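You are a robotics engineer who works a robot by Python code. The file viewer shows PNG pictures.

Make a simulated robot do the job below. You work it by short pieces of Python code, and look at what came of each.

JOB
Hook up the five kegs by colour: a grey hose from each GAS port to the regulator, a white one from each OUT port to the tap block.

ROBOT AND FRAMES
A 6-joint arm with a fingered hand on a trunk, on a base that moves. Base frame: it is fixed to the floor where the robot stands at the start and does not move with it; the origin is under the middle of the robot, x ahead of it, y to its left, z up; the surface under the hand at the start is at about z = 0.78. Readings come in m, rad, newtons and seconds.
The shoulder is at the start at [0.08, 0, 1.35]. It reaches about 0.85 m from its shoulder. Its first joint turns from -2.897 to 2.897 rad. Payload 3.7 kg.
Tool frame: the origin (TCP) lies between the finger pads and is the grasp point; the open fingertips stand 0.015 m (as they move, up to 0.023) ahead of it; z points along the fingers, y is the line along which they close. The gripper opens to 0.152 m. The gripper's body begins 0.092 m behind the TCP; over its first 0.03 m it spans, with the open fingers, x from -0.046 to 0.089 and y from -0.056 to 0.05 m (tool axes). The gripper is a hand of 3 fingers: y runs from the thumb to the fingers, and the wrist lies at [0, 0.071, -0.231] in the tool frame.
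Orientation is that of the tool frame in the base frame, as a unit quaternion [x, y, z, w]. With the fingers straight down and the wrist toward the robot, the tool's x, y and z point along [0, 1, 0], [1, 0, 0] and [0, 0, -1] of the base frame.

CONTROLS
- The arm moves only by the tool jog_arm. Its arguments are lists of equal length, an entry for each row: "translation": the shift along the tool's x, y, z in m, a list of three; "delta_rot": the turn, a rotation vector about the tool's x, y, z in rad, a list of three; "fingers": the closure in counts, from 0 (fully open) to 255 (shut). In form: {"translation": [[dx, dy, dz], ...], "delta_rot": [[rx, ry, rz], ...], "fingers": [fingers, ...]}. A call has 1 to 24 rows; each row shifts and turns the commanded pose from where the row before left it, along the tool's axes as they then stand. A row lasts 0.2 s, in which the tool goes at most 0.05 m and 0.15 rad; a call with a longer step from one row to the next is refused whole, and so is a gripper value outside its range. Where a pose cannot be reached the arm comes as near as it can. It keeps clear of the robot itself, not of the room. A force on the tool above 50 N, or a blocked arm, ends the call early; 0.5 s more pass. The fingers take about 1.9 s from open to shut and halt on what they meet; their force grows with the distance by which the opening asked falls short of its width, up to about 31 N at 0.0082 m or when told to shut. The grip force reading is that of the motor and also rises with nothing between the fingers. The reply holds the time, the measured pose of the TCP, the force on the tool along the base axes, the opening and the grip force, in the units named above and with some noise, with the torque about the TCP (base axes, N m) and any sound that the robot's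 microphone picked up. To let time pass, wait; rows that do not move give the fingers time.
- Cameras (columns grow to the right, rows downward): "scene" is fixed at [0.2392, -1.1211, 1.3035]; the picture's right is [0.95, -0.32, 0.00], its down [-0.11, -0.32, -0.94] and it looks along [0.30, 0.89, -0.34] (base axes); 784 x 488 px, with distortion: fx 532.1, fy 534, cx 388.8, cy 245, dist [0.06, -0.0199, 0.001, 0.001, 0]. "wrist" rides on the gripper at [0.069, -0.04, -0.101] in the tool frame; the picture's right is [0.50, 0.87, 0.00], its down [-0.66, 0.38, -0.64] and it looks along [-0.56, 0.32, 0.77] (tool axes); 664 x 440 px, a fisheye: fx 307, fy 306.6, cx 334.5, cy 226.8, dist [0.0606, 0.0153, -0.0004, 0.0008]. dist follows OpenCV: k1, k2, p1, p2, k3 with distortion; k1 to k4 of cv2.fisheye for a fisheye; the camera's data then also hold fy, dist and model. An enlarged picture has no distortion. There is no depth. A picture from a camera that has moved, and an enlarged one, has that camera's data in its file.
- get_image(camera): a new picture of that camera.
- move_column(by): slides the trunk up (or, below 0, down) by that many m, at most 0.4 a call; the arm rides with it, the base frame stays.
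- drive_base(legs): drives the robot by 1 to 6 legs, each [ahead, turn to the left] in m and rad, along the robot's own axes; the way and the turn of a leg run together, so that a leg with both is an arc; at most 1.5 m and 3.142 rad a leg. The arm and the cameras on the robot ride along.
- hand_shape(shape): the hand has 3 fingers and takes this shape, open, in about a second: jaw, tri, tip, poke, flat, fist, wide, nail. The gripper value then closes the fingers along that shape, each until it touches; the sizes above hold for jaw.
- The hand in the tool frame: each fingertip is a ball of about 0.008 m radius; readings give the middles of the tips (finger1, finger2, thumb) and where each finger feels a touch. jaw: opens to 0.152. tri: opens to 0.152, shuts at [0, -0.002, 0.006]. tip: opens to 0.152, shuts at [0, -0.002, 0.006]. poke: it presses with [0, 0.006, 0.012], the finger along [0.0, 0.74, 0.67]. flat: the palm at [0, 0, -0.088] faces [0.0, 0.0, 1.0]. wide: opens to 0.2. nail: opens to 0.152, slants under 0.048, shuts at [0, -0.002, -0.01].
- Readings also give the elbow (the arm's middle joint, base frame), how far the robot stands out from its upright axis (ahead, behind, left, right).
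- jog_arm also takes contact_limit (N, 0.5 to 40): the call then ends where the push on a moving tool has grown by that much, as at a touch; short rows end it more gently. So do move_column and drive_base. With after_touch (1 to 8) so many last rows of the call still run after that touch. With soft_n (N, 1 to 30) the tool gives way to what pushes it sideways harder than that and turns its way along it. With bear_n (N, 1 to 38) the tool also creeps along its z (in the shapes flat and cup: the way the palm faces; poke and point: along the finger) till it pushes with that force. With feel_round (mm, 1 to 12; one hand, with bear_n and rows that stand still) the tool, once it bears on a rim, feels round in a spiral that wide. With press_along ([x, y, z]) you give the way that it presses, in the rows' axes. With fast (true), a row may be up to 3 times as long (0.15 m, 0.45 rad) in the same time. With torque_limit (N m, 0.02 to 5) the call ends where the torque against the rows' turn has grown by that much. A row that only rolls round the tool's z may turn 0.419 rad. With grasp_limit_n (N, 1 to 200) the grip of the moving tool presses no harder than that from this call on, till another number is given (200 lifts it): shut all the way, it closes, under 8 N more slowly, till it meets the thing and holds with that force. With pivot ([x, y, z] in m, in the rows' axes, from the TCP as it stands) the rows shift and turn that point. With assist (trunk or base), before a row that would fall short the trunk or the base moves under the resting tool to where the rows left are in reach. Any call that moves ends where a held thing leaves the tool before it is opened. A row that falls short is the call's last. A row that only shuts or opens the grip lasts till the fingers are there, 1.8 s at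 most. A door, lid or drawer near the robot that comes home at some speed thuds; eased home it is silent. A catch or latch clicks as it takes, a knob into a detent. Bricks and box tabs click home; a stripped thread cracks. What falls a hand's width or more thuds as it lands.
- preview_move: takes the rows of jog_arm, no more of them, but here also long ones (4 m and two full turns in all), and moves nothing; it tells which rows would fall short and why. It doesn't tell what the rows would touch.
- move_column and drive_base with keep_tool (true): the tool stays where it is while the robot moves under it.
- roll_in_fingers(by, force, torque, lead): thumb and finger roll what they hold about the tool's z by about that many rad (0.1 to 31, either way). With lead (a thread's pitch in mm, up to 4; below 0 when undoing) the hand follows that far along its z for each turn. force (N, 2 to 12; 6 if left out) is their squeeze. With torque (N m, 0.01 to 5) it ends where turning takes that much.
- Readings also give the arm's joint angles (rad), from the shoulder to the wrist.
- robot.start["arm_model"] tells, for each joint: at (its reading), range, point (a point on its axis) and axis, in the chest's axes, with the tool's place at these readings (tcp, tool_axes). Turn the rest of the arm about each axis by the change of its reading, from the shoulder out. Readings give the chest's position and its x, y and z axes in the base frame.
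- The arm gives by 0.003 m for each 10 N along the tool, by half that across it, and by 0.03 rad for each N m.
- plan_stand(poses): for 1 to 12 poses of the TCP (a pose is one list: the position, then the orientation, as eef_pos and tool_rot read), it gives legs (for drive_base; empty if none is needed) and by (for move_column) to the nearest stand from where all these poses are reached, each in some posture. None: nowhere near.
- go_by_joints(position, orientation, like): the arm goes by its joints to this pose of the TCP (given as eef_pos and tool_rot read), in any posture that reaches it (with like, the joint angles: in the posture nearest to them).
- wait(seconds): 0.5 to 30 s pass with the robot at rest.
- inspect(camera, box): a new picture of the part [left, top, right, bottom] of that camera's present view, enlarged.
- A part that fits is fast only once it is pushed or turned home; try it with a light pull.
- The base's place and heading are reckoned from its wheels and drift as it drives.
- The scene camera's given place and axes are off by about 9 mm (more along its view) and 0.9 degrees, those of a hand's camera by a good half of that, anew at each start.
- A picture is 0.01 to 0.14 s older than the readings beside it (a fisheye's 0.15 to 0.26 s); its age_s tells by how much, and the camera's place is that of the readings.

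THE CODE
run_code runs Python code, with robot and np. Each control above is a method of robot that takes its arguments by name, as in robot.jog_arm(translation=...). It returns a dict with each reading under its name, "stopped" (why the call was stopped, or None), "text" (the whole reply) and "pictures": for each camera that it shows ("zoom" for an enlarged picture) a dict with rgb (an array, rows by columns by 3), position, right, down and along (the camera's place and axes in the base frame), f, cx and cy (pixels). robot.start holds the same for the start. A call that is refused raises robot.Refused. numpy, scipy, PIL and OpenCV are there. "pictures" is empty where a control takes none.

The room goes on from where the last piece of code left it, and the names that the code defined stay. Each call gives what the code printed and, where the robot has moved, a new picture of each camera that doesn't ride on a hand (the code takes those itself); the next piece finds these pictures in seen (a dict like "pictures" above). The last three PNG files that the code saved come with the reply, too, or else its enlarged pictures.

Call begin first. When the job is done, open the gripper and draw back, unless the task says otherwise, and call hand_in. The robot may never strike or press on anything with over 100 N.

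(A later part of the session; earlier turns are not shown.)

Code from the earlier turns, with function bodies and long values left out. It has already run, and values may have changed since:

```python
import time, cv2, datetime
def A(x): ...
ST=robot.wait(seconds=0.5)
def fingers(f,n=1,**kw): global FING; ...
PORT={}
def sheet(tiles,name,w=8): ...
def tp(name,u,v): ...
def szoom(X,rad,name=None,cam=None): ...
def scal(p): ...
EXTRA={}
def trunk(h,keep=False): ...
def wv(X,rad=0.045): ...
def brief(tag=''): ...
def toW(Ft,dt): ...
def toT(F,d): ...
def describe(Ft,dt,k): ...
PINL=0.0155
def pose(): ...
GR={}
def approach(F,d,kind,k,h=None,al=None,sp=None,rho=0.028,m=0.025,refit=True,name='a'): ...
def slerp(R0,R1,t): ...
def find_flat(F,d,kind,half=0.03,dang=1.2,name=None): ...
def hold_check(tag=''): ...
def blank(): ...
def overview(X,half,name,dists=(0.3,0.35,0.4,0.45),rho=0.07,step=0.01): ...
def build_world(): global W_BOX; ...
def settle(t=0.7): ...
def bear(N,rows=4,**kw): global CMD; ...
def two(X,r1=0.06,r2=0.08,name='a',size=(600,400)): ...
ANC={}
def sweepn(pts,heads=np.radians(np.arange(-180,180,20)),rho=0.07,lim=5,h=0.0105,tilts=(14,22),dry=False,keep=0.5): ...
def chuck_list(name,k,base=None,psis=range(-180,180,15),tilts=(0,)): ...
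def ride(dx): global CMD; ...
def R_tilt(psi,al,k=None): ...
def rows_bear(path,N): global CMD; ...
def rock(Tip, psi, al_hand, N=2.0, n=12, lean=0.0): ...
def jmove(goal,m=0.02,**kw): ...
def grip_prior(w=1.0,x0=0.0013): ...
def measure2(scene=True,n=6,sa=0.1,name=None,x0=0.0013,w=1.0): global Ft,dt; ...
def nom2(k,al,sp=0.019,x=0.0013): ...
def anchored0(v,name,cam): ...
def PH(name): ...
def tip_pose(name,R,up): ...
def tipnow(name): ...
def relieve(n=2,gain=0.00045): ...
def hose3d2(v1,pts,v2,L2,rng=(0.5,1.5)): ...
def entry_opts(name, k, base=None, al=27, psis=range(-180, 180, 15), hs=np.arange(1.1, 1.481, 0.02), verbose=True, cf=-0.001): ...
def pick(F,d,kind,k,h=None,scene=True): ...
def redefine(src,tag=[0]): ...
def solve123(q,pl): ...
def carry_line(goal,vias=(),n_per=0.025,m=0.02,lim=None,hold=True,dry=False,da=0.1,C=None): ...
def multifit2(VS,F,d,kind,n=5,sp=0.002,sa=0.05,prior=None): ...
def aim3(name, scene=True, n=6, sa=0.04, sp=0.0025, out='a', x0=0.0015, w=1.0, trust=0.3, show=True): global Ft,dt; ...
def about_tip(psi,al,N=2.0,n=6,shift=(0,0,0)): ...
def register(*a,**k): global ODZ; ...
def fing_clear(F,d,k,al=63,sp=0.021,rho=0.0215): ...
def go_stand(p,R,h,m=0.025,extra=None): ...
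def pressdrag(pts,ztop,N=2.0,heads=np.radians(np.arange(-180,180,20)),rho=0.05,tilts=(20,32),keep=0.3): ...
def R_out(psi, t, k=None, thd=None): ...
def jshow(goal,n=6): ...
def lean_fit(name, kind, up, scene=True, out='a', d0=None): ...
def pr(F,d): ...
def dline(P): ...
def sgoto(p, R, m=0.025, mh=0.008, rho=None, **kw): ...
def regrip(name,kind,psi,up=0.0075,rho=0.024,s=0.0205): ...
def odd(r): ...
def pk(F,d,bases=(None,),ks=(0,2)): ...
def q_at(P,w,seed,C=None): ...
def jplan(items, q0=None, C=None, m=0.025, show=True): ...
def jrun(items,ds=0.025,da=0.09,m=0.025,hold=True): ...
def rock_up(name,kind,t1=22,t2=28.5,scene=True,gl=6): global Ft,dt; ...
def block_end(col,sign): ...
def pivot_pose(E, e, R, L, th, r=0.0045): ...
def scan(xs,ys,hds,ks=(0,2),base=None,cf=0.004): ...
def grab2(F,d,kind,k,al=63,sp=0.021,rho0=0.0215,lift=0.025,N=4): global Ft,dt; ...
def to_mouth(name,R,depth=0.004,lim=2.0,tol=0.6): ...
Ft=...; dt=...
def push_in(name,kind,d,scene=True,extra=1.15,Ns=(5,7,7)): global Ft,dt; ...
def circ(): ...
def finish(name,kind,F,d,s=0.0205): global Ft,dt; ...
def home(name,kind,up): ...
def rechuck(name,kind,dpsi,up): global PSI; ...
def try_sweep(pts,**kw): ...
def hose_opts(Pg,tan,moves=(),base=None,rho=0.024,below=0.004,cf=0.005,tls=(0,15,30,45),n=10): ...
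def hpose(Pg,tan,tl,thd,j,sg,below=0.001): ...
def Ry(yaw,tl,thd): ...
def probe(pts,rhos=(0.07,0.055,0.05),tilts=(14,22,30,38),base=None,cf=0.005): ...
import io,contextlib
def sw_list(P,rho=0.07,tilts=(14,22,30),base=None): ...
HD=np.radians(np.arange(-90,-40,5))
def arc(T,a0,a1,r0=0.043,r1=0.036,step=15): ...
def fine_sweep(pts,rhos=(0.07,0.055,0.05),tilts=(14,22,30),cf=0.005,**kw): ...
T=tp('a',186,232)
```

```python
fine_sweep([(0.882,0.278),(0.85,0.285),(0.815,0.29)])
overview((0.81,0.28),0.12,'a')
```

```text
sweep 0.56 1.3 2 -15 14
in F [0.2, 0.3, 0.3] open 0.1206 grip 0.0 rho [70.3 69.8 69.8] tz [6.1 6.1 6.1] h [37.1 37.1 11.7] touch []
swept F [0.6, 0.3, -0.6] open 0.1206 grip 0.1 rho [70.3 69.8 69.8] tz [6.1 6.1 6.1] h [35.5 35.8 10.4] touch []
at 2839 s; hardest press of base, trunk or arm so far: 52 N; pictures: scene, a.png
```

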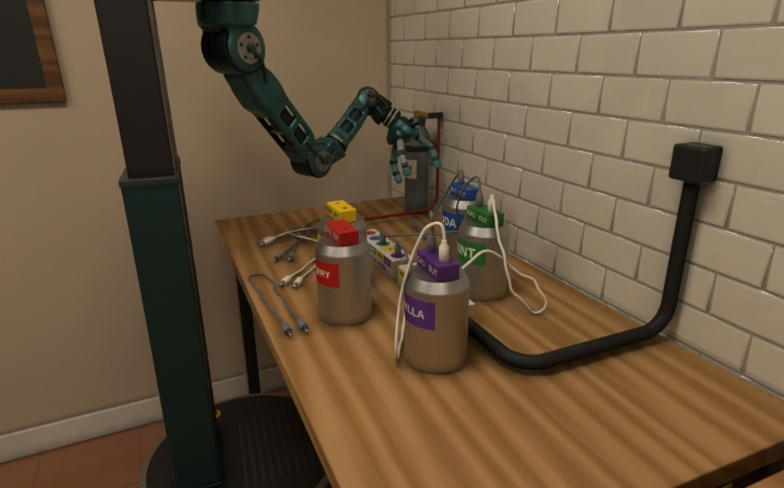

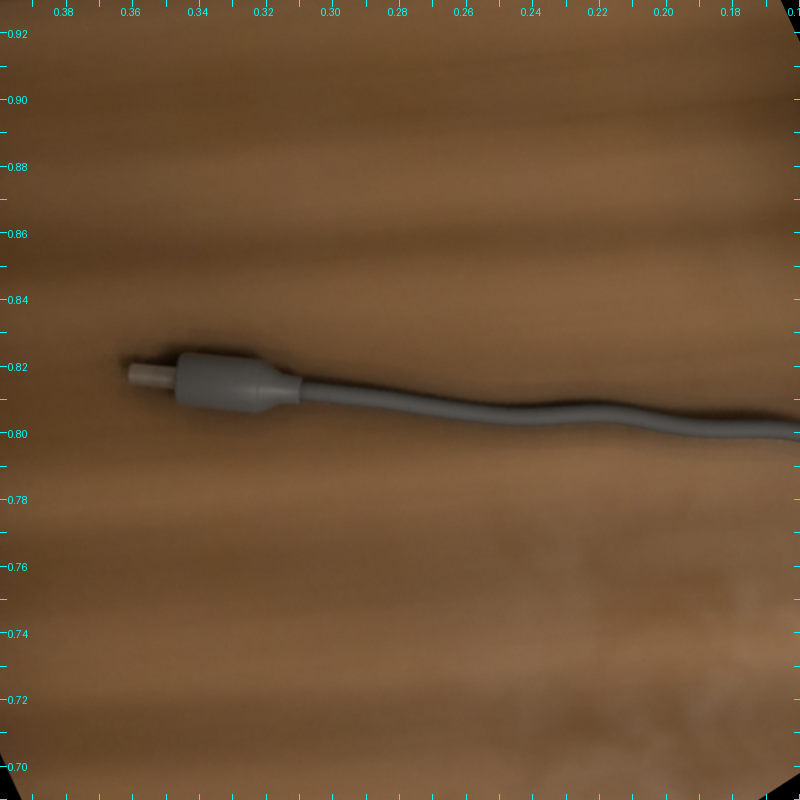

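```python
F,d=find_flat(A([0.816,0.346,0.788]),A([np.cos(1.47),np.sin(1.47),0]),'g',half=0.01,dang=0.3,name='a')
pk(F,d,ks=(0,1,2),bases=(None,(0.17,0.155,0.016)))
for b in (None,(0.17,0.155,0.016)):
    print(b)
    for k in (0,1,2): entry_opts('reg_blue',k,b)
scan([0.80],[0.28,0.31,0.34],[50,60,70,80,90],ks=(0,1,2))
```

```text
found 0.84 [0.8163 0.3458 0.788 ] [0.1016 0.9948 0.    ] [(160, 188, 190)]
[0.816 0.346] 84 None k 0 none
[0.816 0.346] 84 None k 1 (0.525, 1.38, 0.37, 0.037) (1.14, 1.4) fing 0.035 [-0.24, 0.49, 0.89, -0.2, -0.8, -2.02]
[0.816 0.346] 84 None k 2 (0.419, 1.28, 0.39, 0.02) (1.14, 1.32) fing 0.035 [-0.01, 0.59, 0.91, 1.18, -1.42, 1.55]
[0.816 0.346] 84 (0.17, 0.155, 0.016) k 0 none
[0.816 0.346] 84 (0.17, 0.155, 0.016) k 1 (0.525, 1.28, 0.35, 0.038) (1.06, 1.32) fing 0.035 [-0.21, 0.71, 0.86, -0.14, -0.99, -2.1]
[0.816 0.346] 84 (0.17, 0.155, 0.016) k 2 (0.419, 1.14, 0.35, 0.02) (1.06, 1.2) fing 0.035 [-0.01, 0.88, 0.87, 1.15, -1.53, 1.78]
None
   0 (0.472, -60, 1.48, -0.0, 0.001, [0.46, 0.24, 0.97, 0.96, -1.58, 1.63], (1.38, 1.48))
   0 (0.367, -45, 1.48, 0.002, 0.007, [0.4, 0.37, 0.78, 0.87, -1.68, 1.45], (1.46, 1.48))
   1 (0.154, -150, 1.48, 0.002, 0.009, [0.51, -0.03, 1.33, 0.98, -1.57, 0.77], (1.36, 1.48))
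   1 (0.269, -135, 1.48, 0.002, 0.007, [0.51, 0.08, 1.2, 0.9, -1.75, 0.61], (1.46, 1.48))
   1 (0.532, 75, 1.48, 0.002, 0.007, [-0.39, 0.09, 1.19, -1.03, -1.37, -1.83], (1.26, 1.48))
   1 (0.44, 90, 1.28, 0.002, 0.007, [-0.4, -0.03, 2.11, -0.94, -1.61, -2.64], (1.26, 1.48))
   2 (0.369, -165, 1.48, 0.002, 0.002, [0.09, -0.03, 1.52, -0.07, -1.71, -0.34], (1.48, 1.48))
   2 (0.4, -150, 1.48, 0.002, 0.009, [0.11, -0.02, 1.51, -0.13, -1.68, -0.62], (1.48, 1.48))
   2 (0.426, -135, 1.48, 0.002, 0.007, [0.13, -0.01, 1.49, -0.18, -1.63, -0.9], (1.46, 1.48))
   2 (0.429, -120, 1.48, 0.002, 0.007, [0.14, 0.01, 1.47, -0.21, -1.58, -1.16], (1.44, 1.48))
   2 (0.512, -60, 1.48, -0.0, 0.001, [0.13, 0.1, 1.37, -0.19, -1.34, -2.18], (1.38, 1.48))
   2 (0.509, -45, 1.48, 0.002, 0.007, [0.11, 0.11, 1.35, -0.15, -1.29, -2.43], (1.36, 1.48))
   2 (0.463, -30, 1.48, 0.002, 0.008, [0.1, 0.12, 1.34, -0.1, -1.26, -2.68], (1.36, 1.48))
   2 (0.559, 75, 1.48, 0.002, 0.007, [-0.03, 0.07, 1.41, 0.22, -1.41, 1.85], (1.4, 1.48))
   2 (0.531, 90, 1.48, 0.002, 0.007, [-0.03, 0.05, 1.43, 0.23, -1.47, 1.6], (1.42, 1.48))
   2 (0.502, 105, 1.48, 0.002, 0.007, [-0.03, 0.03, 1.46, 0.22, -1.53, 1.34], (1.44, 1.48))
   2 (0.475, 120, 1.48, 0.002, 0.007, [-0.02, 0.01, 1.48, 0.2, -1.59, 1.08], (1.44, 1.48))
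(0.17, 0.155, 0.016)
   0 (0.23, -165, 1.24, 0.002, 0.002, [-0.04, -0.04, 2.29, -0.45, -1.33, -2.25], (1.2, 1.3))
   0 (0.301, -150, 1.24, 0.002, 0.009, [0.1, -0.05, 2.29, -0.1, -1.25, -2.56], (1.22, 1.28))
   0 (0.251, -135, 1.22, 0.002, 0.007, [0.23, 0.02, 2.3, 0.24, -1.35, -2.87], (1.2, 1.22))
   0 (0.226, -120, 1.48, 0.002, 0.007, [0.33, 0.01, 1.28, 0.99, -0.65, 2.36], (1.38, 1.48))
   0 (0.477, -60, 1.44, -0.0, 0.001, [0.38, 0.44, 0.82, 0.98, -1.54, 1.71], (1.34, 1.46))
   0 (0.349, -45, 1.42, 0.002, 0.007, [0.34, 0.55, 0.71, 0.91, -1.71, 1.58], (1.4, 1.42))
   0 (0.379, 120, 1.48, 0.002, 0.007, [-0.3, 0.44, 0.65, -0.83, -1.69, -0.4], (1.48, 1.48))
   1 (0.374, -150, 1.48, 0.002, 0.009, [0.41, 0.18, 1.07, 1.01, -1.45, 0.78], (1.36, 1.48))
   1 (0.384, -135, 1.48, 0.002, 0.007, [0.41, 0.31, 0.87, 0.92, -1.62, 0.58], (1.42, 1.48))
   1 (0.6, 75, 1.46, 0.002, 0.007, [-0.31, 0.3, 0.98, -1.05, -1.31, -1.87], (1.2, 1.48))
   1 (0.6, 90, 1.48, 0.002, 0.007, [-0.31, 0.2, 1.04, -1.09, -1.07, -1.96], (1.24, 1.48))
   1 (0.53, 105, 1.48, 0.002, 0.007, [-0.28, 0.08, 1.2, -1.07, -0.84, -2.17], (1.32, 1.48))
   1 (0.415, 120, 1.48, 0.002, 0.007, [-0.21, -0.01, 1.31, -0.94, -0.58, -2.45], (1.42, 1.48))
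   2 (0.413, -165, 1.48, 0.002, 0.002, [0.07, 0.19, 1.24, -0.07, -1.65, -0.32], (1.46, 1.48))
   2 (0.445, -150, 1.48, 0.002, 0.009, [0.09, 0.21, 1.23, -0.13, -1.62, -0.59], (1.46, 1.48))
   2 (0.473, -135, 1.48, 0.002, 0.007, [0.1, 0.22, 1.2, -0.17, -1.57, -0.86], (1.44, 1.48))
   2 (0.499, -120, 1.48, 0.002, 0.007, [0.11, 0.24, 1.17, -0.21, -1.51, -1.12], (1.42, 1.48))
   2 (0.522, -60, 1.48, -0.0, 0.001, [0.11, 0.34, 1.02, -0.2, -1.24, -2.13], (1.36, 1.48))
   2 (0.509, -45, 1.48, 0.002, 0.007, [0.1, 0.36, 0.99, -0.16, -1.18, -2.39], (1.34, 1.48))
   2 (0.488, -30, 1.48, 0.002, 0.008, [0.08, 0.38, 0.96, -0.11, -1.14, -2.65], (1.34, 1.48))
   2 (0.6, 75, 1.48, 0.002, 0.007, [-0.02, 0.31, 1.07, 0.22, -1.32, 1.82], (1.38, 1.48))
   2 (0.6, 90, 1.48, 0.002, 0.007, [-0.02, 0.28, 1.11, 0.23, -1.39, 1.57], (1.4, 1.48))
   2 (0.6, 105, 1.48, 0.002, 0.007, [-0.02, 0.26, 1.15, 0.22, -1.46, 1.32], (1.42, 1.48))
   2 (0.536, 120, 1.48, 0.002, 0.007, [-0.01, 0.24, 1.18, 0.2, -1.53, 1.06], (1.44, 1.48))
0.8 0.28 50/k1(71) 50/k2(71) 60/k1(68) 60/k2(68) 70/k1(69) 70/k2(69) 80/k1(74) 90/k1(82)
0.8 0.31 50/k1(73) 50/k2(73) 60/k1(71) 60/k2(71) 70/k1(69) 70/k2(69) 80/k1(68) 90/k1(67)
0.8 0.34 50/k0(44) 50/k1(44) 50/k2(44) 60/k1(42) 60/k2(42) 70/k1(40) 70/k2(40) 80/k1(39) 80/k2(39) 90/k1(39) 90/k2(39)
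at 2839 s; hardest press of base, trunk or arm so far: 52 N; pictures: a.png
```

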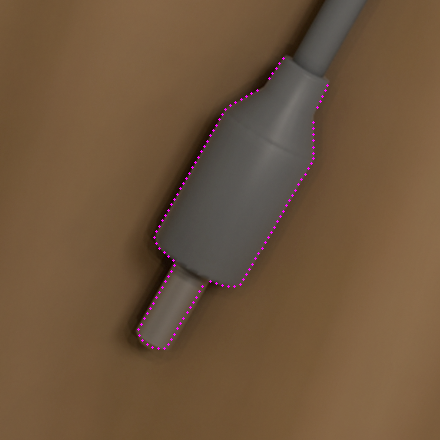

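```python
F,d=approach(F,d,'g',2,h=1.30,al=63,sp=0.021,name=None)
ok=grab2(F,d,'g',2); print(ok)
if ok: measure2(scene=False,sa=0.05,name='a')
```

```text
trunk 1.3 [(0.381, 1.3, 0.26, 0.02)]
plug [0.8168 0.3454 0.788 ] [0.0892 0.996  0.    ] [(125, 144, 196)] moved [ 0.0005 -0.0004  0.    ]
STOP: stopped in row 18: the force on the tool changed by as much as was asked; the commanded po
down F [0.08, 0.07, 0.85] open 0.0267 grip 0.0 rho [20.9 22.3 21.8] tz [-10.2  -9.9  -9.8] h [ 9.3  9.1 23.8] touch [[19, 17, -2], [-19, 16, -2], None]
   off along 0.5 lat -0.3 z -1.6
near F [-0.43, 0.08, 3.28] open 0.0223 grip 0.0 rho [20.2 20.  19.8] tz [-10.6 -10.   -9.7] h [ 8.7  8.3 21.6] touch [[17, 16, -2], [-16, 16, -2], None]
shut F [0.07, 1.52, 3.51] open 0.0177 grip 6.1 rho [15.2 15.8 17.3] tz [ -9.8 -10.4 -11. ] h [ 9.4  9.5 21.7] touch [[6, 8, -10], [-8, 8, -10], [1, -12, -4]]
lift F [0.54, 0.2, -0.24] open 0.016 grip 7.8 rho [15.2 15.8 17.8] tz [ -9.8 -10.4 -10.4] h [32.6 32.8 44.6] touch [[6, 9, -8], [-8, 9, -9], [2, -11, -3]]
True
  fit 93 tip [ -0.8 -22.2   9.3] [ 0.0002 -0.8482  0.5297] [(93, 97, 192)] []
  fit 92 tip [ -0.7 -22.2   9.2] [ 0.0009 -0.8489  0.5285] [(92, 98, 192)] []
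alpha 58.0 side 0.0  sp 20.2  axis offset from pinch (u,v,z) mm [-0.3 -0.7  0.5]
at 2870 s; hardest press of base, trunk or arm so far: 52 N; pictures: scene, a.png
```

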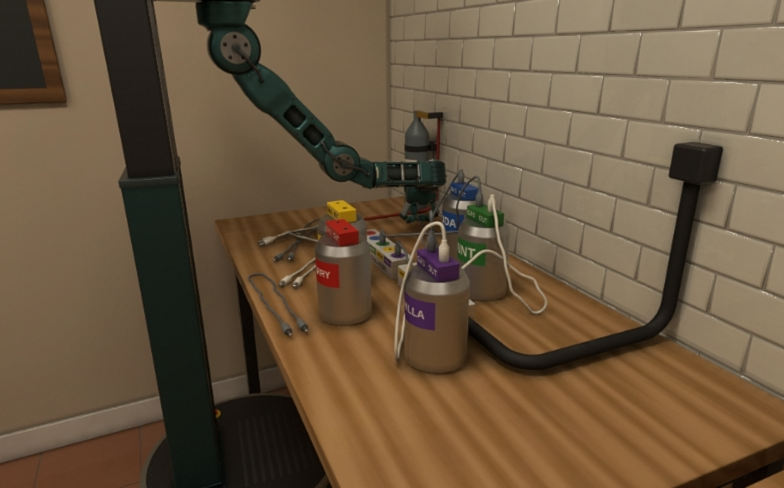

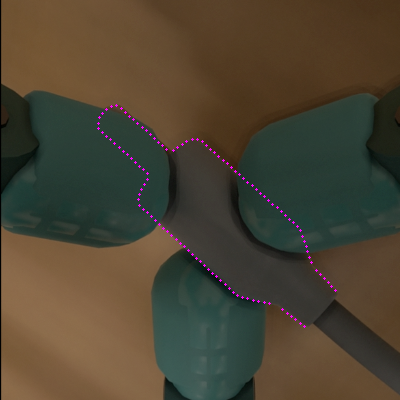

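```python
NAME='reg_blue'; PSI=np.radians(90); Rv=R_tilt(PSI,28)
print(PH(NAME)-PORT[NAME], [k for k in ANC if k[0].startswith('reg')])
p,R=pose(); sgoto(p+[-0.02,-0.01,0.03],R); hold_check()
trunk(1.40); hold_check(); brief()
p,R=pose(); g=tip_pose(NAME,Rv,0.05)
sgoto(A([0.74,0.27,0.93]),slerp(R,Rv,0.5),ds=0.025,da=0.08); hold_check(); trunk(1.48); hold_check()
sgoto(g[0]+[0.02,0.04,0.03],Rv,ds=0.025,da=0.08); hold_check(); brief()
sgoto(*g,ds=0.02); hold_check(); settle(0.5); brief()
two(PORT[NAME]+[0,0,0.03],0.07,0.1)
```

```text
[0. 0. 0.] [('reg_purple', 'w'), ('reg_green', 'w')]
 F [-0.2, 0.3, -0.2] open 0.0153 grip 10.1 rho [14.5 15.8 16.3] tz [-10.6 -10.4 -10.3] h [165.4 165.  175.8] touch [[6, 8, -9], [-8, 7, -9], [0, -11, -3]]
 F [0.1, 0.4, -0.4] open 0.0155 grip 7.7 rho [14.5 15.8 16.1] tz [-10.6 -10.4 -10.8] h [162.5 162.5 151.6] touch [[7, 8, -10], [-8, 8, -10], [2, -11, -3]]
 F [0.03, -0.01, -0.51] open 0.0159 grip 7.8 rho [15.4 15.8 15.9] tz [-10.8 -10.4 -10.4] h [131.5 131.4 120. ] touch [[7, 8, -9], [-8, 8, -10], [2, -11, -4]]
at 2880 s; hardest press of base, trunk or arm so far: 52 N; pictures: scene, a.png
```

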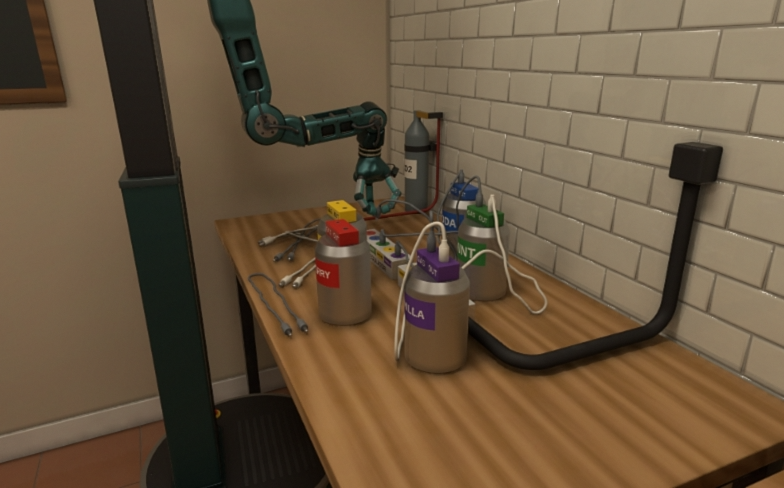

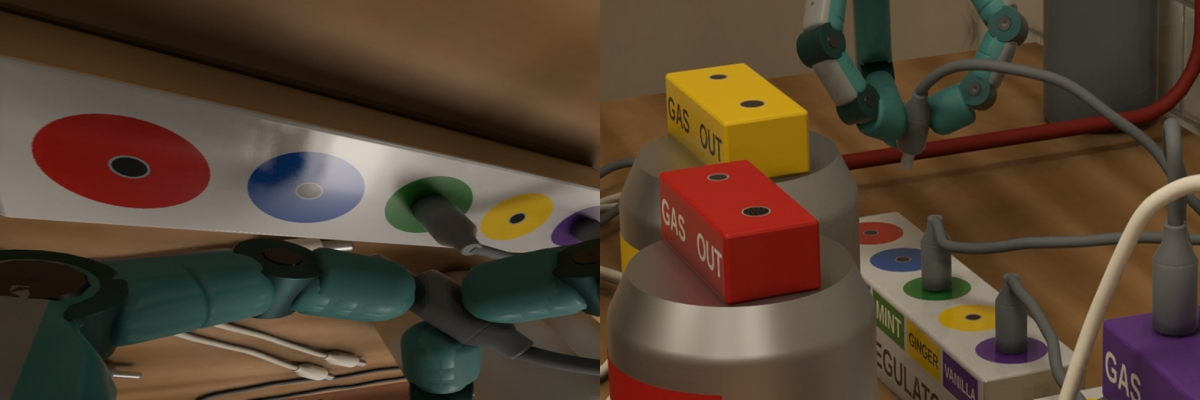

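```python
e=aim3(NAME,x0=0.001,w=0.8,sa=0.06,out='b')
sgoto(*tip_pose(NAME,Rv,0.012),mh=0.002,ds=0.015)
e=aim3(NAME,x0=0.001,w=0.8,sa=0.06)
```

```text
   scene pre-shift [ 0.3 -0.2 -0.2]
alpha 56.7 side -0.7  sp 20.2  axis offset from pinch (u,v,z) mm [-0.3 -0.3  0.5]
   [(71, 74, 192), (81, 94, 143)] [[1.8, 0.0]] old tri gap 1.8 hole [-1.   0.2 -0.1] tip-hole [ 2.1  0.1 49.1] tilt 28.7
   scene pre-shift [-1.7  0.5  0. ]
alpha 56.6 side -1.5  sp 18.5  axis offset from pinch (u,v,z) mm [-0.  -1.2 -0. ]
   [(70, 73, 191), (68, 84, 140)] [[-0.2, 0.7]] fresh tri gap 0.1 hole [-1.4  2.1  0.5] tip-hole [-0.7 -2.5 11.6] tilt 28.5
at 2882 s; hardest press of base, trunk or arm so far: 52 N; pictures: scene, b.png, a.png
```

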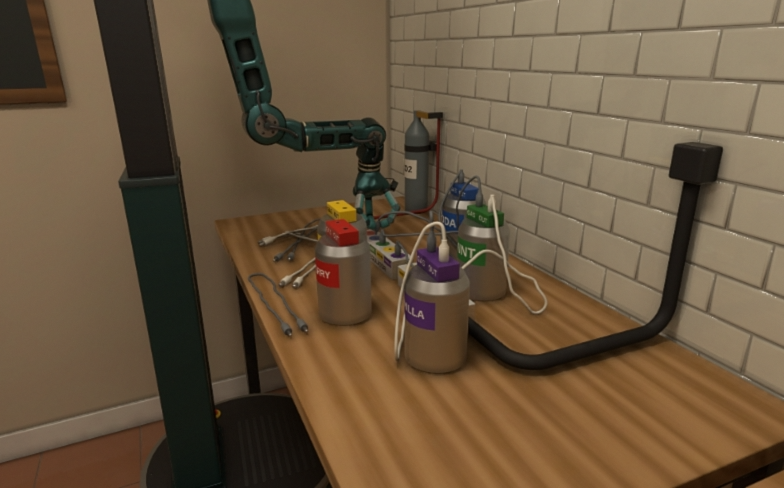

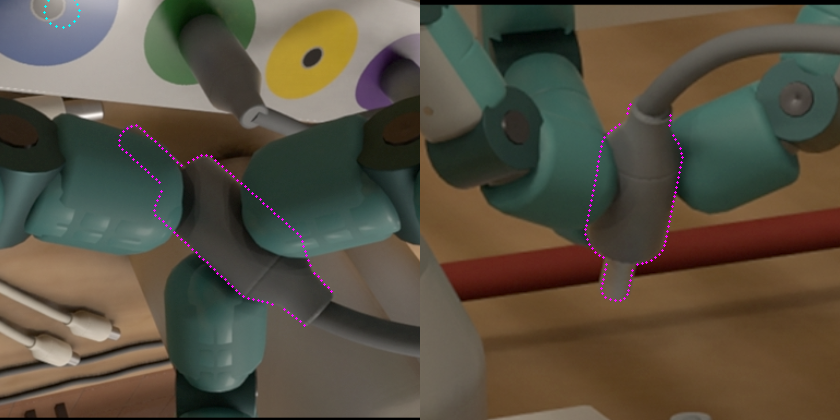

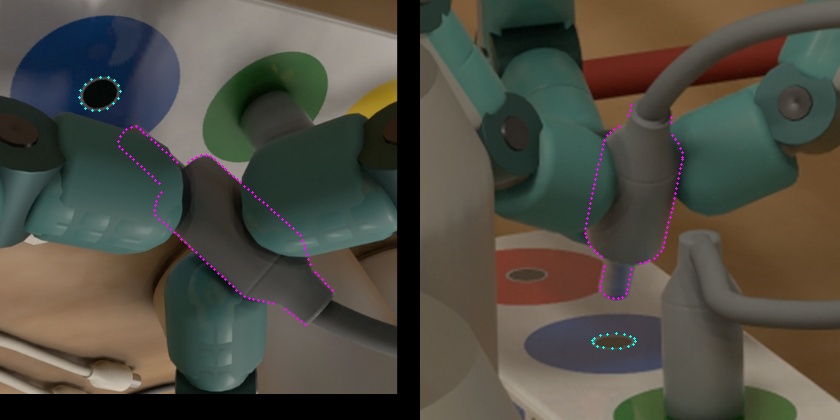

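```python
to_mouth(NAME,Rv); bear(2.5,4); print(tipnow(NAME).round(1)); brief()
two(PORT[NAME]+[0,0,0.012],0.03,0.03)
```

```text
above [-0.2 -0.9  1.4] 4
STOP: stopped in row 4: the force on the tool changed by as much as was asked; the commanded pos
mouth [ 0.1 -0.6  1.1]
 F [0.01, 0.03, 0.44] open 0.0159 grip 7.7 rho [14.2 15.8 16.3] tz [-10.7 -10.4 -11.5] h [81.9 82.4 71.9] touch [[7, 8, -8], [-8, 8, -9], [1, -11, -3]]
[ 0.  -0.3  0.6]
 F [0.25, -0.03, 2.06] open 0.016 grip 10.9 rho [14.2 15.8 16.3] tz [-10.7 -10.4 -11.5] h [81.4 81.9 71.4] touch [[6, 8, -9], [-7, 8, -9], [0, -11, -4]]
at 2891 s; hardest press of base, trunk or arm so far: 52 N; pictures: scene, a.png
```

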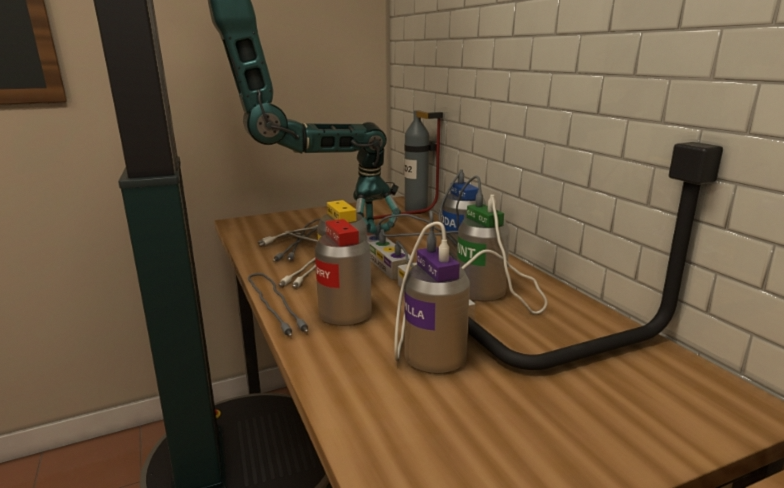

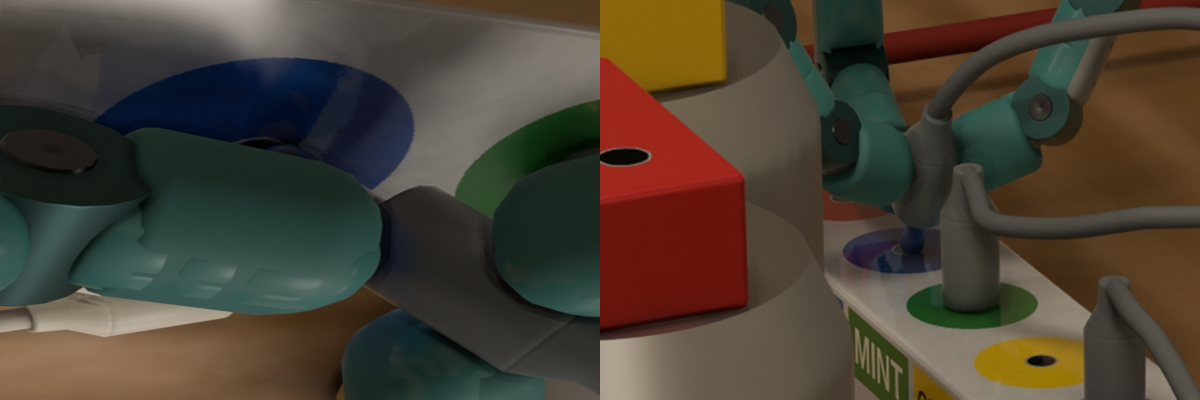

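```python
s=scal(szoom(PORT[NAME]+[0,0,0.006],0.014)); w=wv(PORT[NAME],0.012); F,d=toW(Ft,dt)
sheet([cv2.resize(s['rgb'],(600,600)) if abs(s['rgb'].shape[0]-s['rgb'].shape[1])<50 else cv2.resize(s['rgb'],(900,560)), cv2.resize(w['rgb'],(600,600)) if abs(s['rgb'].shape[0]-s['rgb'].shape[1])<50 else cv2.resize(w['rgb'],(900,560))],'a.png',2)
print(s['rgb'].shape)
```

```text
(488, 784, 3)
at 2891 s; hardest press of base, trunk or arm so far: 52 N; pictures: a.png
```

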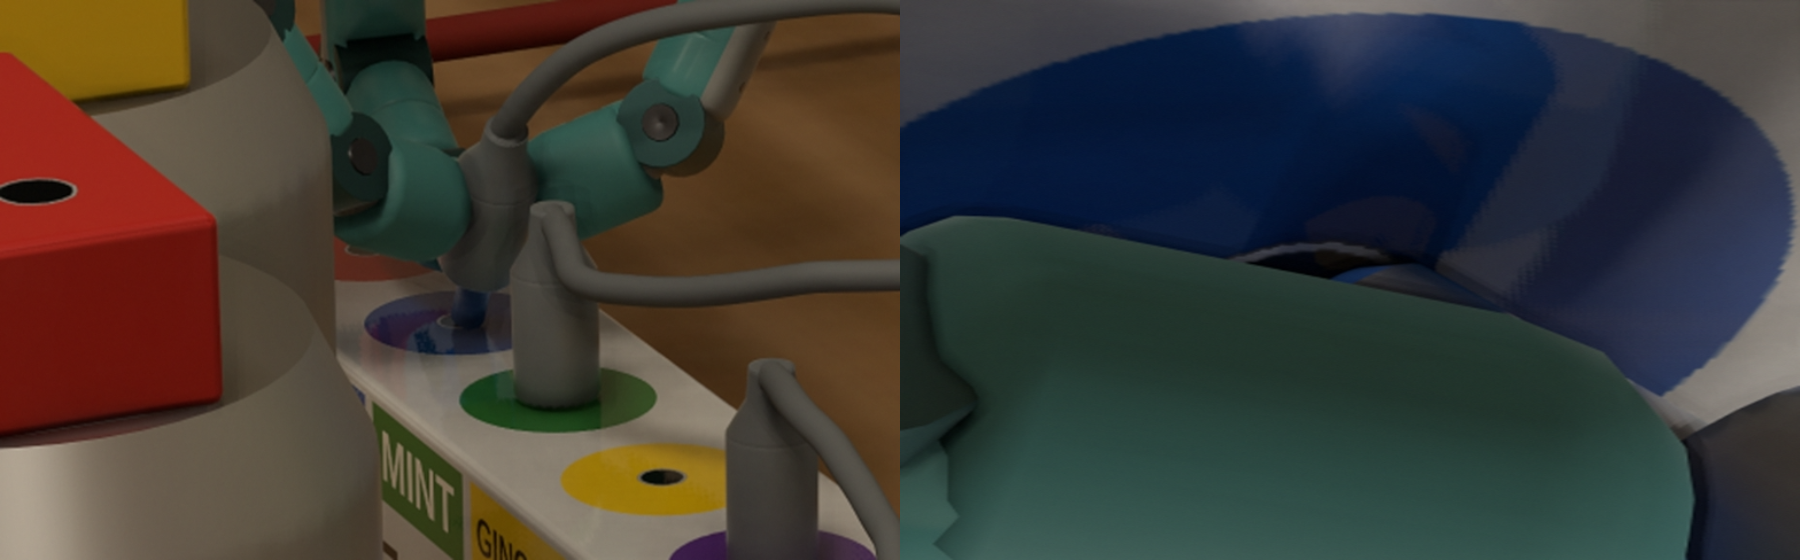

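```python
def slide(dx,dy,N=2.0,n=3):
    p,R=pose(); rows_bear([(p+A([dx,dy,0])/1000*t,R) for t in np.linspace(0,1,n+1)[1:]],N); bear(2.5,4); print('slid',tipnow(NAME).round(1),ST['mean force'])
slide(-0.7,1.6); brief()
two(PORT[NAME]+[0,0,0.008],0.016,0.03)
```

```text
slid [-0.2  2.7 -1.9] [0.0, 0.4, 0.02]
 F [0.0, 0.4, 0.02] open 0.0164 grip 8.1 rho [14.2 15.8 16.3] tz [-10.7 -10.4 -11.5] h [78.9 79.3 68.8] touch [[7, 8, -10], [-8, 8, -10], [0, -11, -4]]
at 2893 s; hardest press of base, trunk or arm so far: 52 N; pictures: scene, a.png
```

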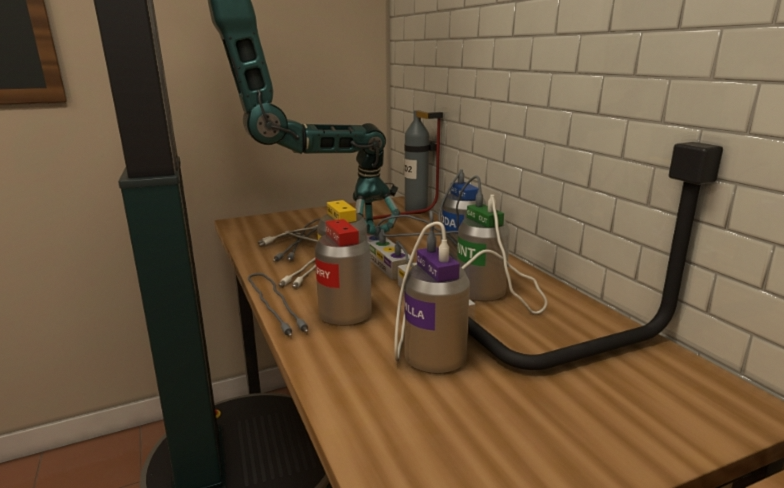

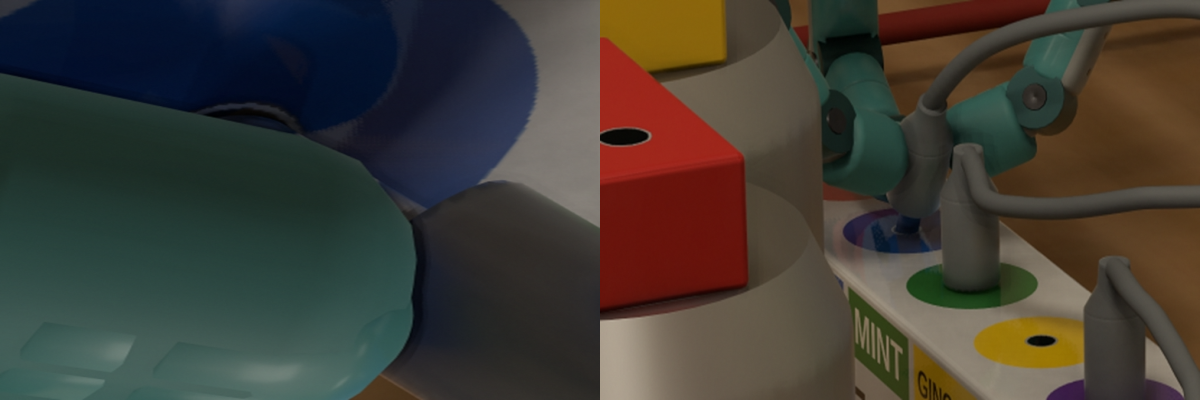

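```python
def sink(N=2.5,n=4):
    for i in range(n):
        bear(N,5); e=tipnow(NAME); print('sink',e.round(1),ST['mean force'])
        if ST['mean force'][2]>N*0.65: break
    return e
e=sink(); brief()
def upright(kind,scene=True,tip=None,al=23):
    global Ft,dt
    fingers(255,1,grasp_limit_n=8); F,d=toW(Ft,dt); Tip=F+PINL*d if tip is None else tip
    d_,Ct,s=rock(Tip,PSI,al,N=3,lean=2,n=16); Ft,dt=Ct+s*d_,d_; brief('rocked')
    F,d=lean_fit(NAME,kind,0.012,scene=scene); Ft,dt=toT(F,d); describe(Ft,dt,GR['k']); return F,d
if e[2]<-2 and ST['mean force'][2]>1.5:
    F,d=toW(Ft,dt); Tip=F+PINL*d; Tip[:2]=(Tip[:2]+PH(NAME)[:2])/2
    F,d=upright('g',tip=Tip)
```

```text
sink [-0.2  3.2 -2.2] [-0.19, 0.66, 1.99]
 F [-0.19, 0.66, 1.99] open 0.0161 grip 11.6 rho [14.2 16.  16.3] tz [-10.7 -10.  -11.5] h [78.6 78.8 68.5] touch [[7, 8, -9], [-8, 8, -9], [1, -11, -3]]
end q [-0.04  0.05  1.48  0.3  -1.51  1.61] 0.25
stopped in row 11: the held thing left the tool; the commanded pose is now the measured one {'stopped in row 11': 'the held thing left the tool; the commanded pose is now the measured one'}
rocked F [0.7, -1.4, 0.2] open 0.0156 grip 7.9 rho [14.2 16.2 12.9] tz [-10.7  -9.5 -12.8] h [79.1 78.5 72.6] touch [[7, 8, -10], [-8, 8, -8], None]
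lean fit: face [ 0.7 -4.6 12.5] d [-0.04   0.297 -0.954] tilt 17.4 depth 2.4 [(51, 66, 183), (71, 80, 156)]
alpha 42.6 side -2.3  sp 16.0  axis offset from pinch (u,v,z) mm [ 0.4 -0.4 -0.4]
at 2898 s; hardest press of base, trunk or arm so far: 52 N; pictures: scene, a.png
```

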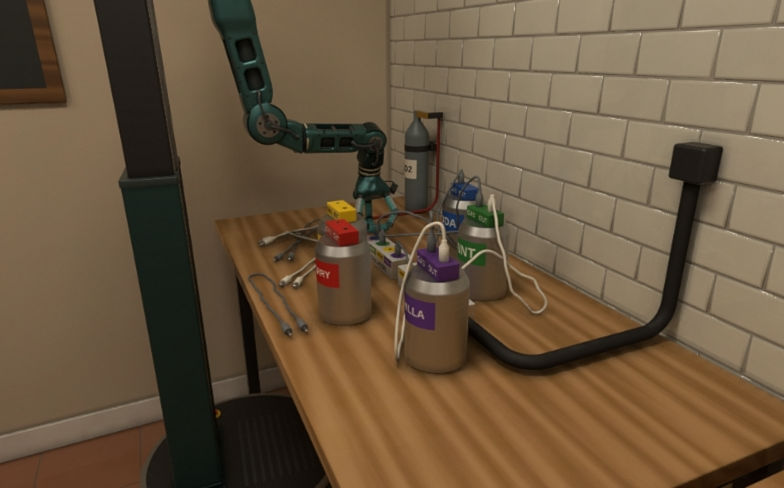

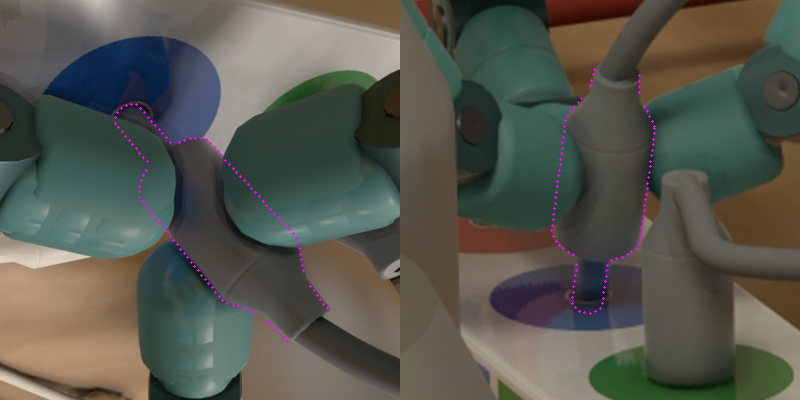

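```python
fingers(255,2,grasp_limit_n=8); bear(2.5,4); brief()
Tip=PH(NAME)+A([0,0.001,-0.0026])
F,d=upright('g',tip=Tip)
```

```text
 F [0.13, -1.61, 1.46] open 0.0157 grip 8.3 rho [14.2 16.2 12.9] tz [-10.7  -9.5 -12.8] h [78.8 78.2 72.3] touch [[7, 8, -10], [-8, 7, -9], None]
end q [-0.04  0.05  1.47  0.3  -1.51  1.61] 0.25
None {}
rocked F [1.1, -2.5, 1.4] open 0.0156 grip 8.1 rho [14.2 16.2 12.9] tz [-10.7  -9.5 -12.8] h [77.4 77.  71.7] touch [[7, 8, -7], [-8, 8, -7], None]
lean fit: face [-0.3  0.8 10.9] d [ 0.002 -0.046 -0.999] tilt 2.7 depth 4.6 [(59, 65, 167), (81, 102, 183)]
alpha 20.7 side 0.3  sp 15.0  axis offset from pinch (u,v,z) mm [ 0.8 -0.1 -0.3]
at 2906 s; hardest press of base, trunk or arm so far: 52 N; pictures: scene, a.png
```

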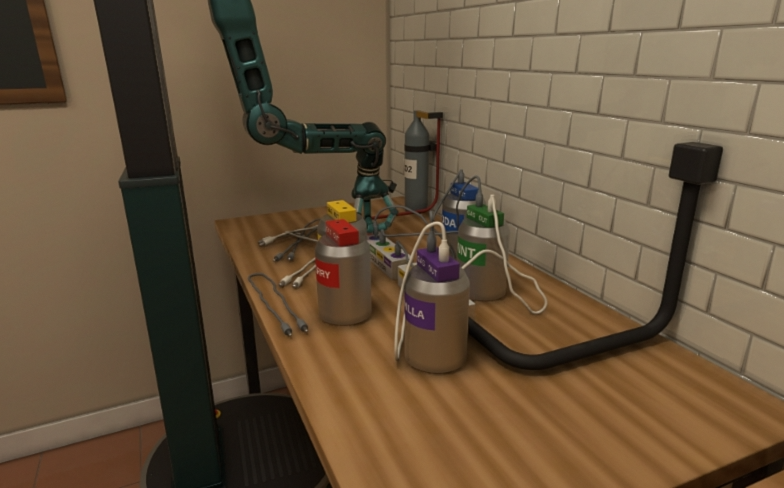

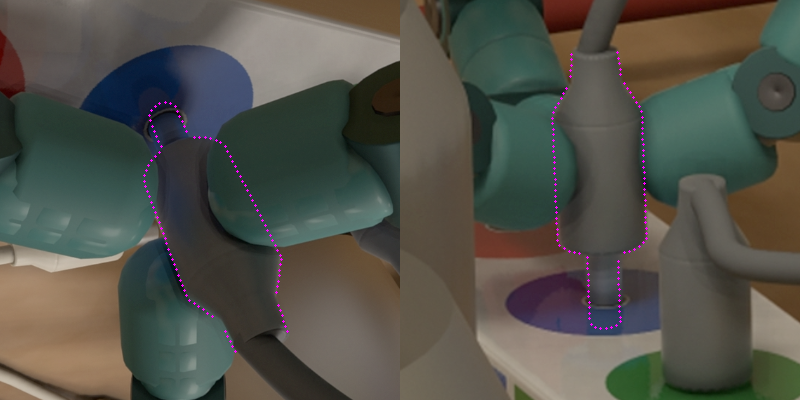

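```python
F,d=push_in(NAME,'g',d)
dep=(PINL-(F[2]-PH(NAME)[2]))*1000; print(dep)
chuck_list(NAME,2,psis=range(30,151,15))
```

```text
turned [ 0.2 -0.1 -5.7]
 F [0.13, -1.89, 3.35] open 0.0146 grip 12.2 rho [14.2 16.2  9.8] tz [-10.7  -9.5 -14.6] h [76.3 75.8 74.4] touch [[7, 8, -7], [-9, 8, -6], None]
5 [ 0.7 -0.4 -6. ] [0.35, -1.81, 4.12]
7 [ 0.4 -1.  -8.2] [0.02, -1.89, 3.3]
7 [  1.    1.1 -10.2] [-0.36, -1.42, 5.12]
 F [-0.36, -1.42, 5.12] open 0.0147 grip 11.8 rho [14.2 16.2  9.8] tz [-10.7  -9.5 -14.6] h [71.8 71.2 69.9] touch [[7, 7, -8], [-8, 8, -6], None]
lean fit: face [ 0.3 -0.2  5.3] d [-0.007  0.006 -1.   ] tilt 0.5 depth 10.2 [(36, 37, 166), (72, 77, 180)]
alpha 20.4 side -0.3  sp 15.0  axis offset from pinch (u,v,z) mm [-0.3 -0.6  0.1]
10.173026656269665
   chuck (0.49, 75, 0, 1.48, 0.2, 0.048, 0.011) [0.28, 0.03, 1.43, 0.7, -1.49, 1.5]
   chuck (0.44, 90, 0, 1.48, 0.15, 0.049, 0.011) [0.28, 0.09, 1.37, 0.67, -1.65, 1.3]
at 2915 s; hardest press of base, trunk or arm so far: 52 N; pictures: scene, a.png
```

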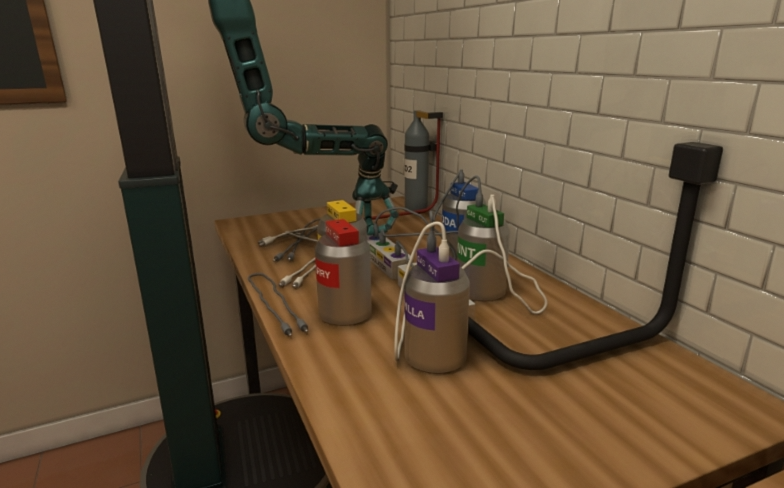

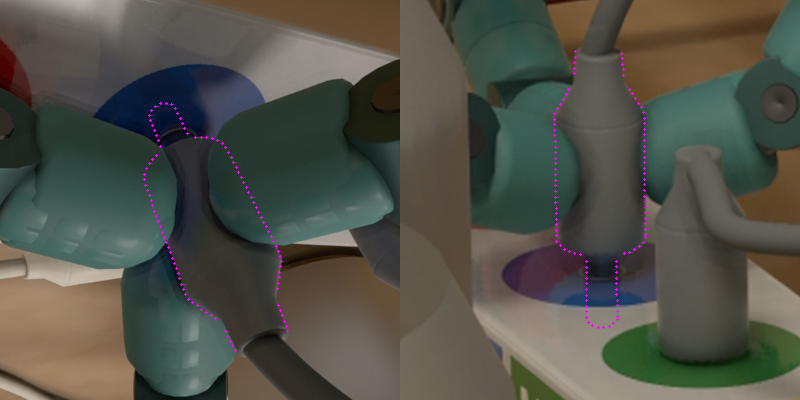

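```python
sn=home(NAME,'g',0.0055); print(sn)
```

```text
open F [-0.1, -0.01, 0.34] open 0.0309 grip 0.1 rho [24.2 24.1 24.6] tz [ -9.1  -9.7 -10.9] h [76.  76.7 65. ] touch []
chuck pose (0, 3, 0.0185) 0.29
upright F [-0.26, -0.35, -0.18] open 0.0309 grip 0.1 rho [24.2 24.1 24.6] tz [ -9.1  -9.7 -10.9] h [76.5 77.  78.2] touch []
  fit 116 tip [629.1 145.2 820.9] [ 0.0068  0.032  -0.9995] [(116, 116, 137)] []
  fit 114 tip [629.2 145.3 820.9] [ 0.0076  0.0324 -0.9994] [(114, 114, 137)] []
standing [-1.7  1.1  5.6] [ 0.007  0.032 -0.999]
chuck F [-0.03, -0.79, 0.04] open 0.0103 grip 4.1 rho [15.1 14.4 13.4] tz [-9.5 -9.1 -9.4] h [75.5 75.  75.3] touch [[8, 3, -9], [-7, 4, -8], [0, -7, -10]]
chuck F [-0.06, -0.83, 0.21] open 0.0096 grip 9.6 rho [15.1 13.1 13.4] tz [-9.5 -9.9 -9.4] h [75.2 75.5 75. ] touch [[8, 3, -8], [-6, 4, -8], [0, -7, -10]]
centre off [1.1 0.4] [-0.06 -0.83]
6N tip xy [-0.7  1.1] depth 10.5 tilt 0.3 F [-0.47, -2.06, 5.09] grip 31.1 0.0089 []
12N tip xy [-2.6  1. ] depth 11.4 tilt 0.4 F [-1.15, -1.5, 9.62] grip 31.2 0.0093 []
21N tip xy [-0.9  1. ] depth 17.1 tilt 0.3 F [-2.07, -0.53, 16.77] grip 31.0 0.01 ['heard: snap']
    {'heard': 'snap'} None
pressed F [-2.07, -0.53, 16.77] open 0.01 grip 31.0 rho [14.8 14.  11.6] tz [-10.   -8.9 -10.4] h [68.5 67.3 68.7] touch [[8, 3, -4], [-6, 4, -4], [2, -7, -6]]
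eased tip xy [-1.1  1.1] depth 16.6 tilt 0.3 F [-0.8, -0.5, 5.84] grip 30.7 0.0092 []
SNAP
open F [-0.16, 0.11, 0.24] open 0.0333 grip 0.2 rho [24.8 25.6 25. ] tz [ -9.7 -10.6 -10.2] h [70.6 71.6 71. ] touch []
up F [-0.3, -0.5, 0.3] open 0.0337 grip 0.2 rho [24.1 25.6 25. ] tz [-10.  -10.6 -10.2] h [140.9 141.6 141.1] touch []
True
at 2940 s; hardest press of base, trunk or arm so far: 52 N; pictures: scene, a.png, b.png, c.png
```

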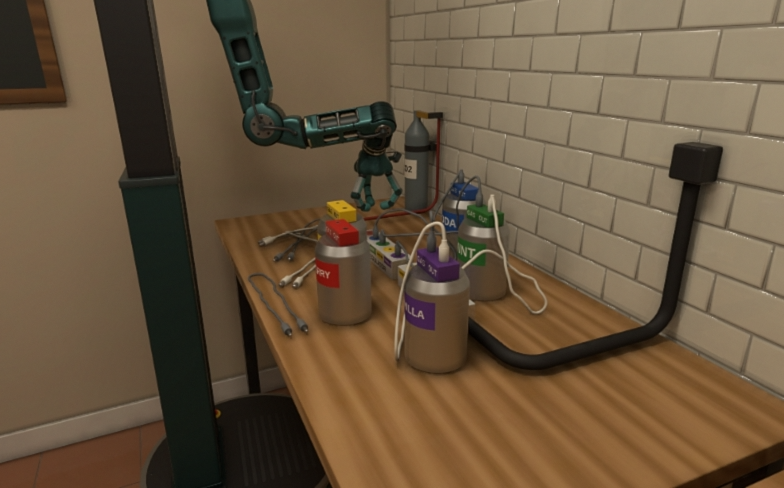

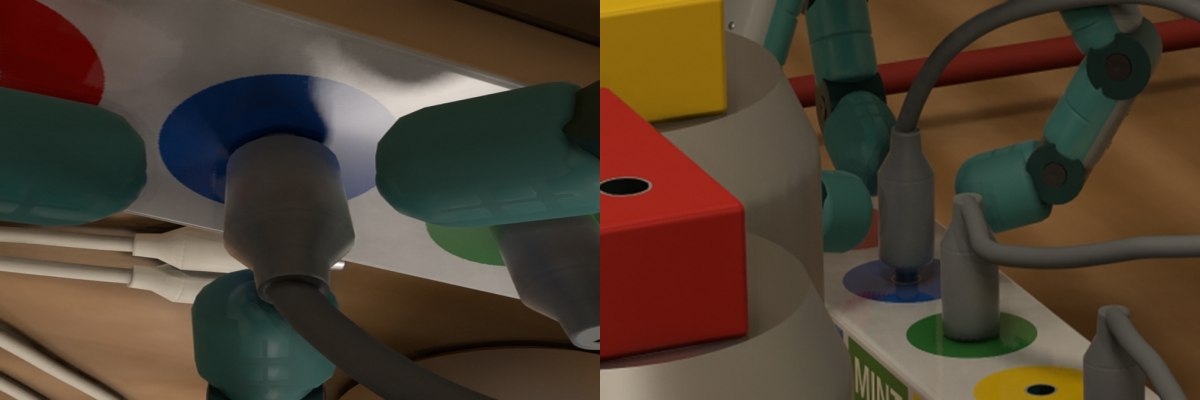

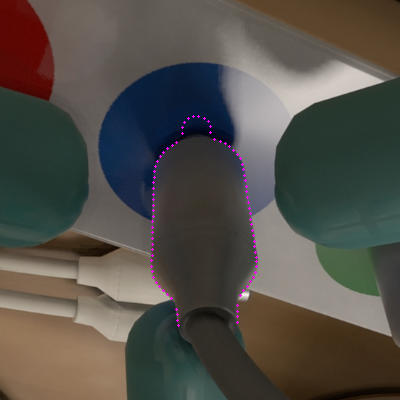

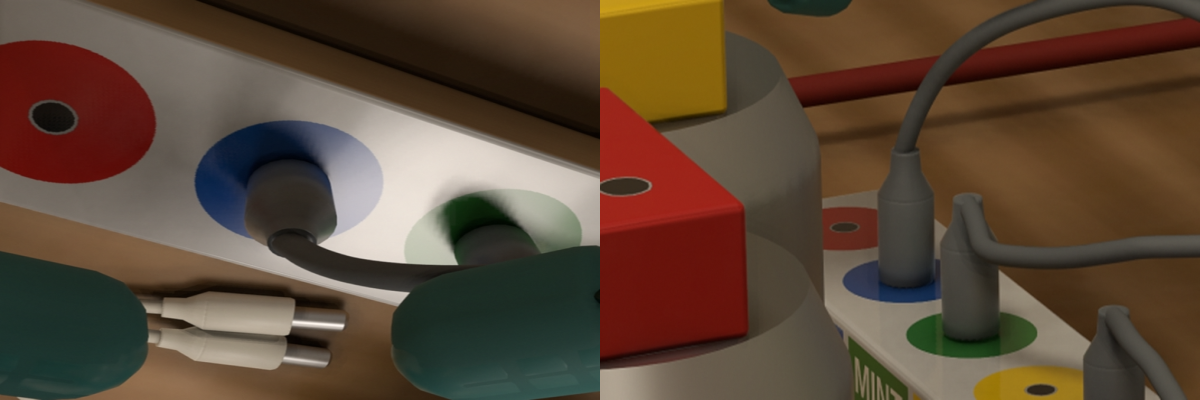

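```python
p,R=pose(); sgoto(p+[0,0.03,0.08],R); brief()
EXTRA['reg_blue']=(PORT['reg_blue']+[0,0,0.006],PORT['reg_blue']+[0,0,0.045],0.008); build_world()
ride(-0.13)
overview((0.47,0.2),0.22,'a',dists=(0.35,0.4,0.45,0.5),step=0.02)
```

```text
Traceback (most recent call last):
  File "code433", line 1, in <module>
    p,R=pose(); sgoto(p+[0,0.03,0.08],R); brief()
                ~~~~~^^^^^^^^^^^^^^^^^^^
  File "code319", line 6, in sgoto
    assert min(ca[1:])>min(m,ca[0]-0.002),('arm',np.round(ca,3)); assert min(ch[1:])>min(mh,ch[0]-0.002),('hand',np.round(ch,3)); assert min(mg[1:])>min(0.0,mg[0]-0.01),('margin',np.round(mg,2))
                                                                                                                                         ^^^^^^^^^^^^^^^^^^^^^^^^^^^^^^^
AssertionError: ('margin', array([ 0.1 ,  0.08,  0.07,  0.05,  0.04,  0.02,  0.01, -0.  , -0.02, -0.03, -0.04, -0.06, -0.07]))
at 2940 s; hardest press of base, trunk or arm so far: 52 N; pictures: none, as the robot has not moved
```

```python
EXTRA['reg_blue']=(PORT['reg_blue']+[0,0,0.006],PORT['reg_blue']+[0,0,0.045],0.008); build_world()
p,R=pose(); sgoto(p+[0,0.025,0.015],R)
ride(-0.15)
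overview((0.47,0.2),0.22,'a',dists=(0.35,0.4,0.45,0.5),step=0.02)
```

```text
ride clearance 0.04792559491509148
None {} [0.0934 0.1513 0.0194]
at 2947 s; hardest press of base, trunk or arm so far: 52 N; pictures: scene, a.png
```

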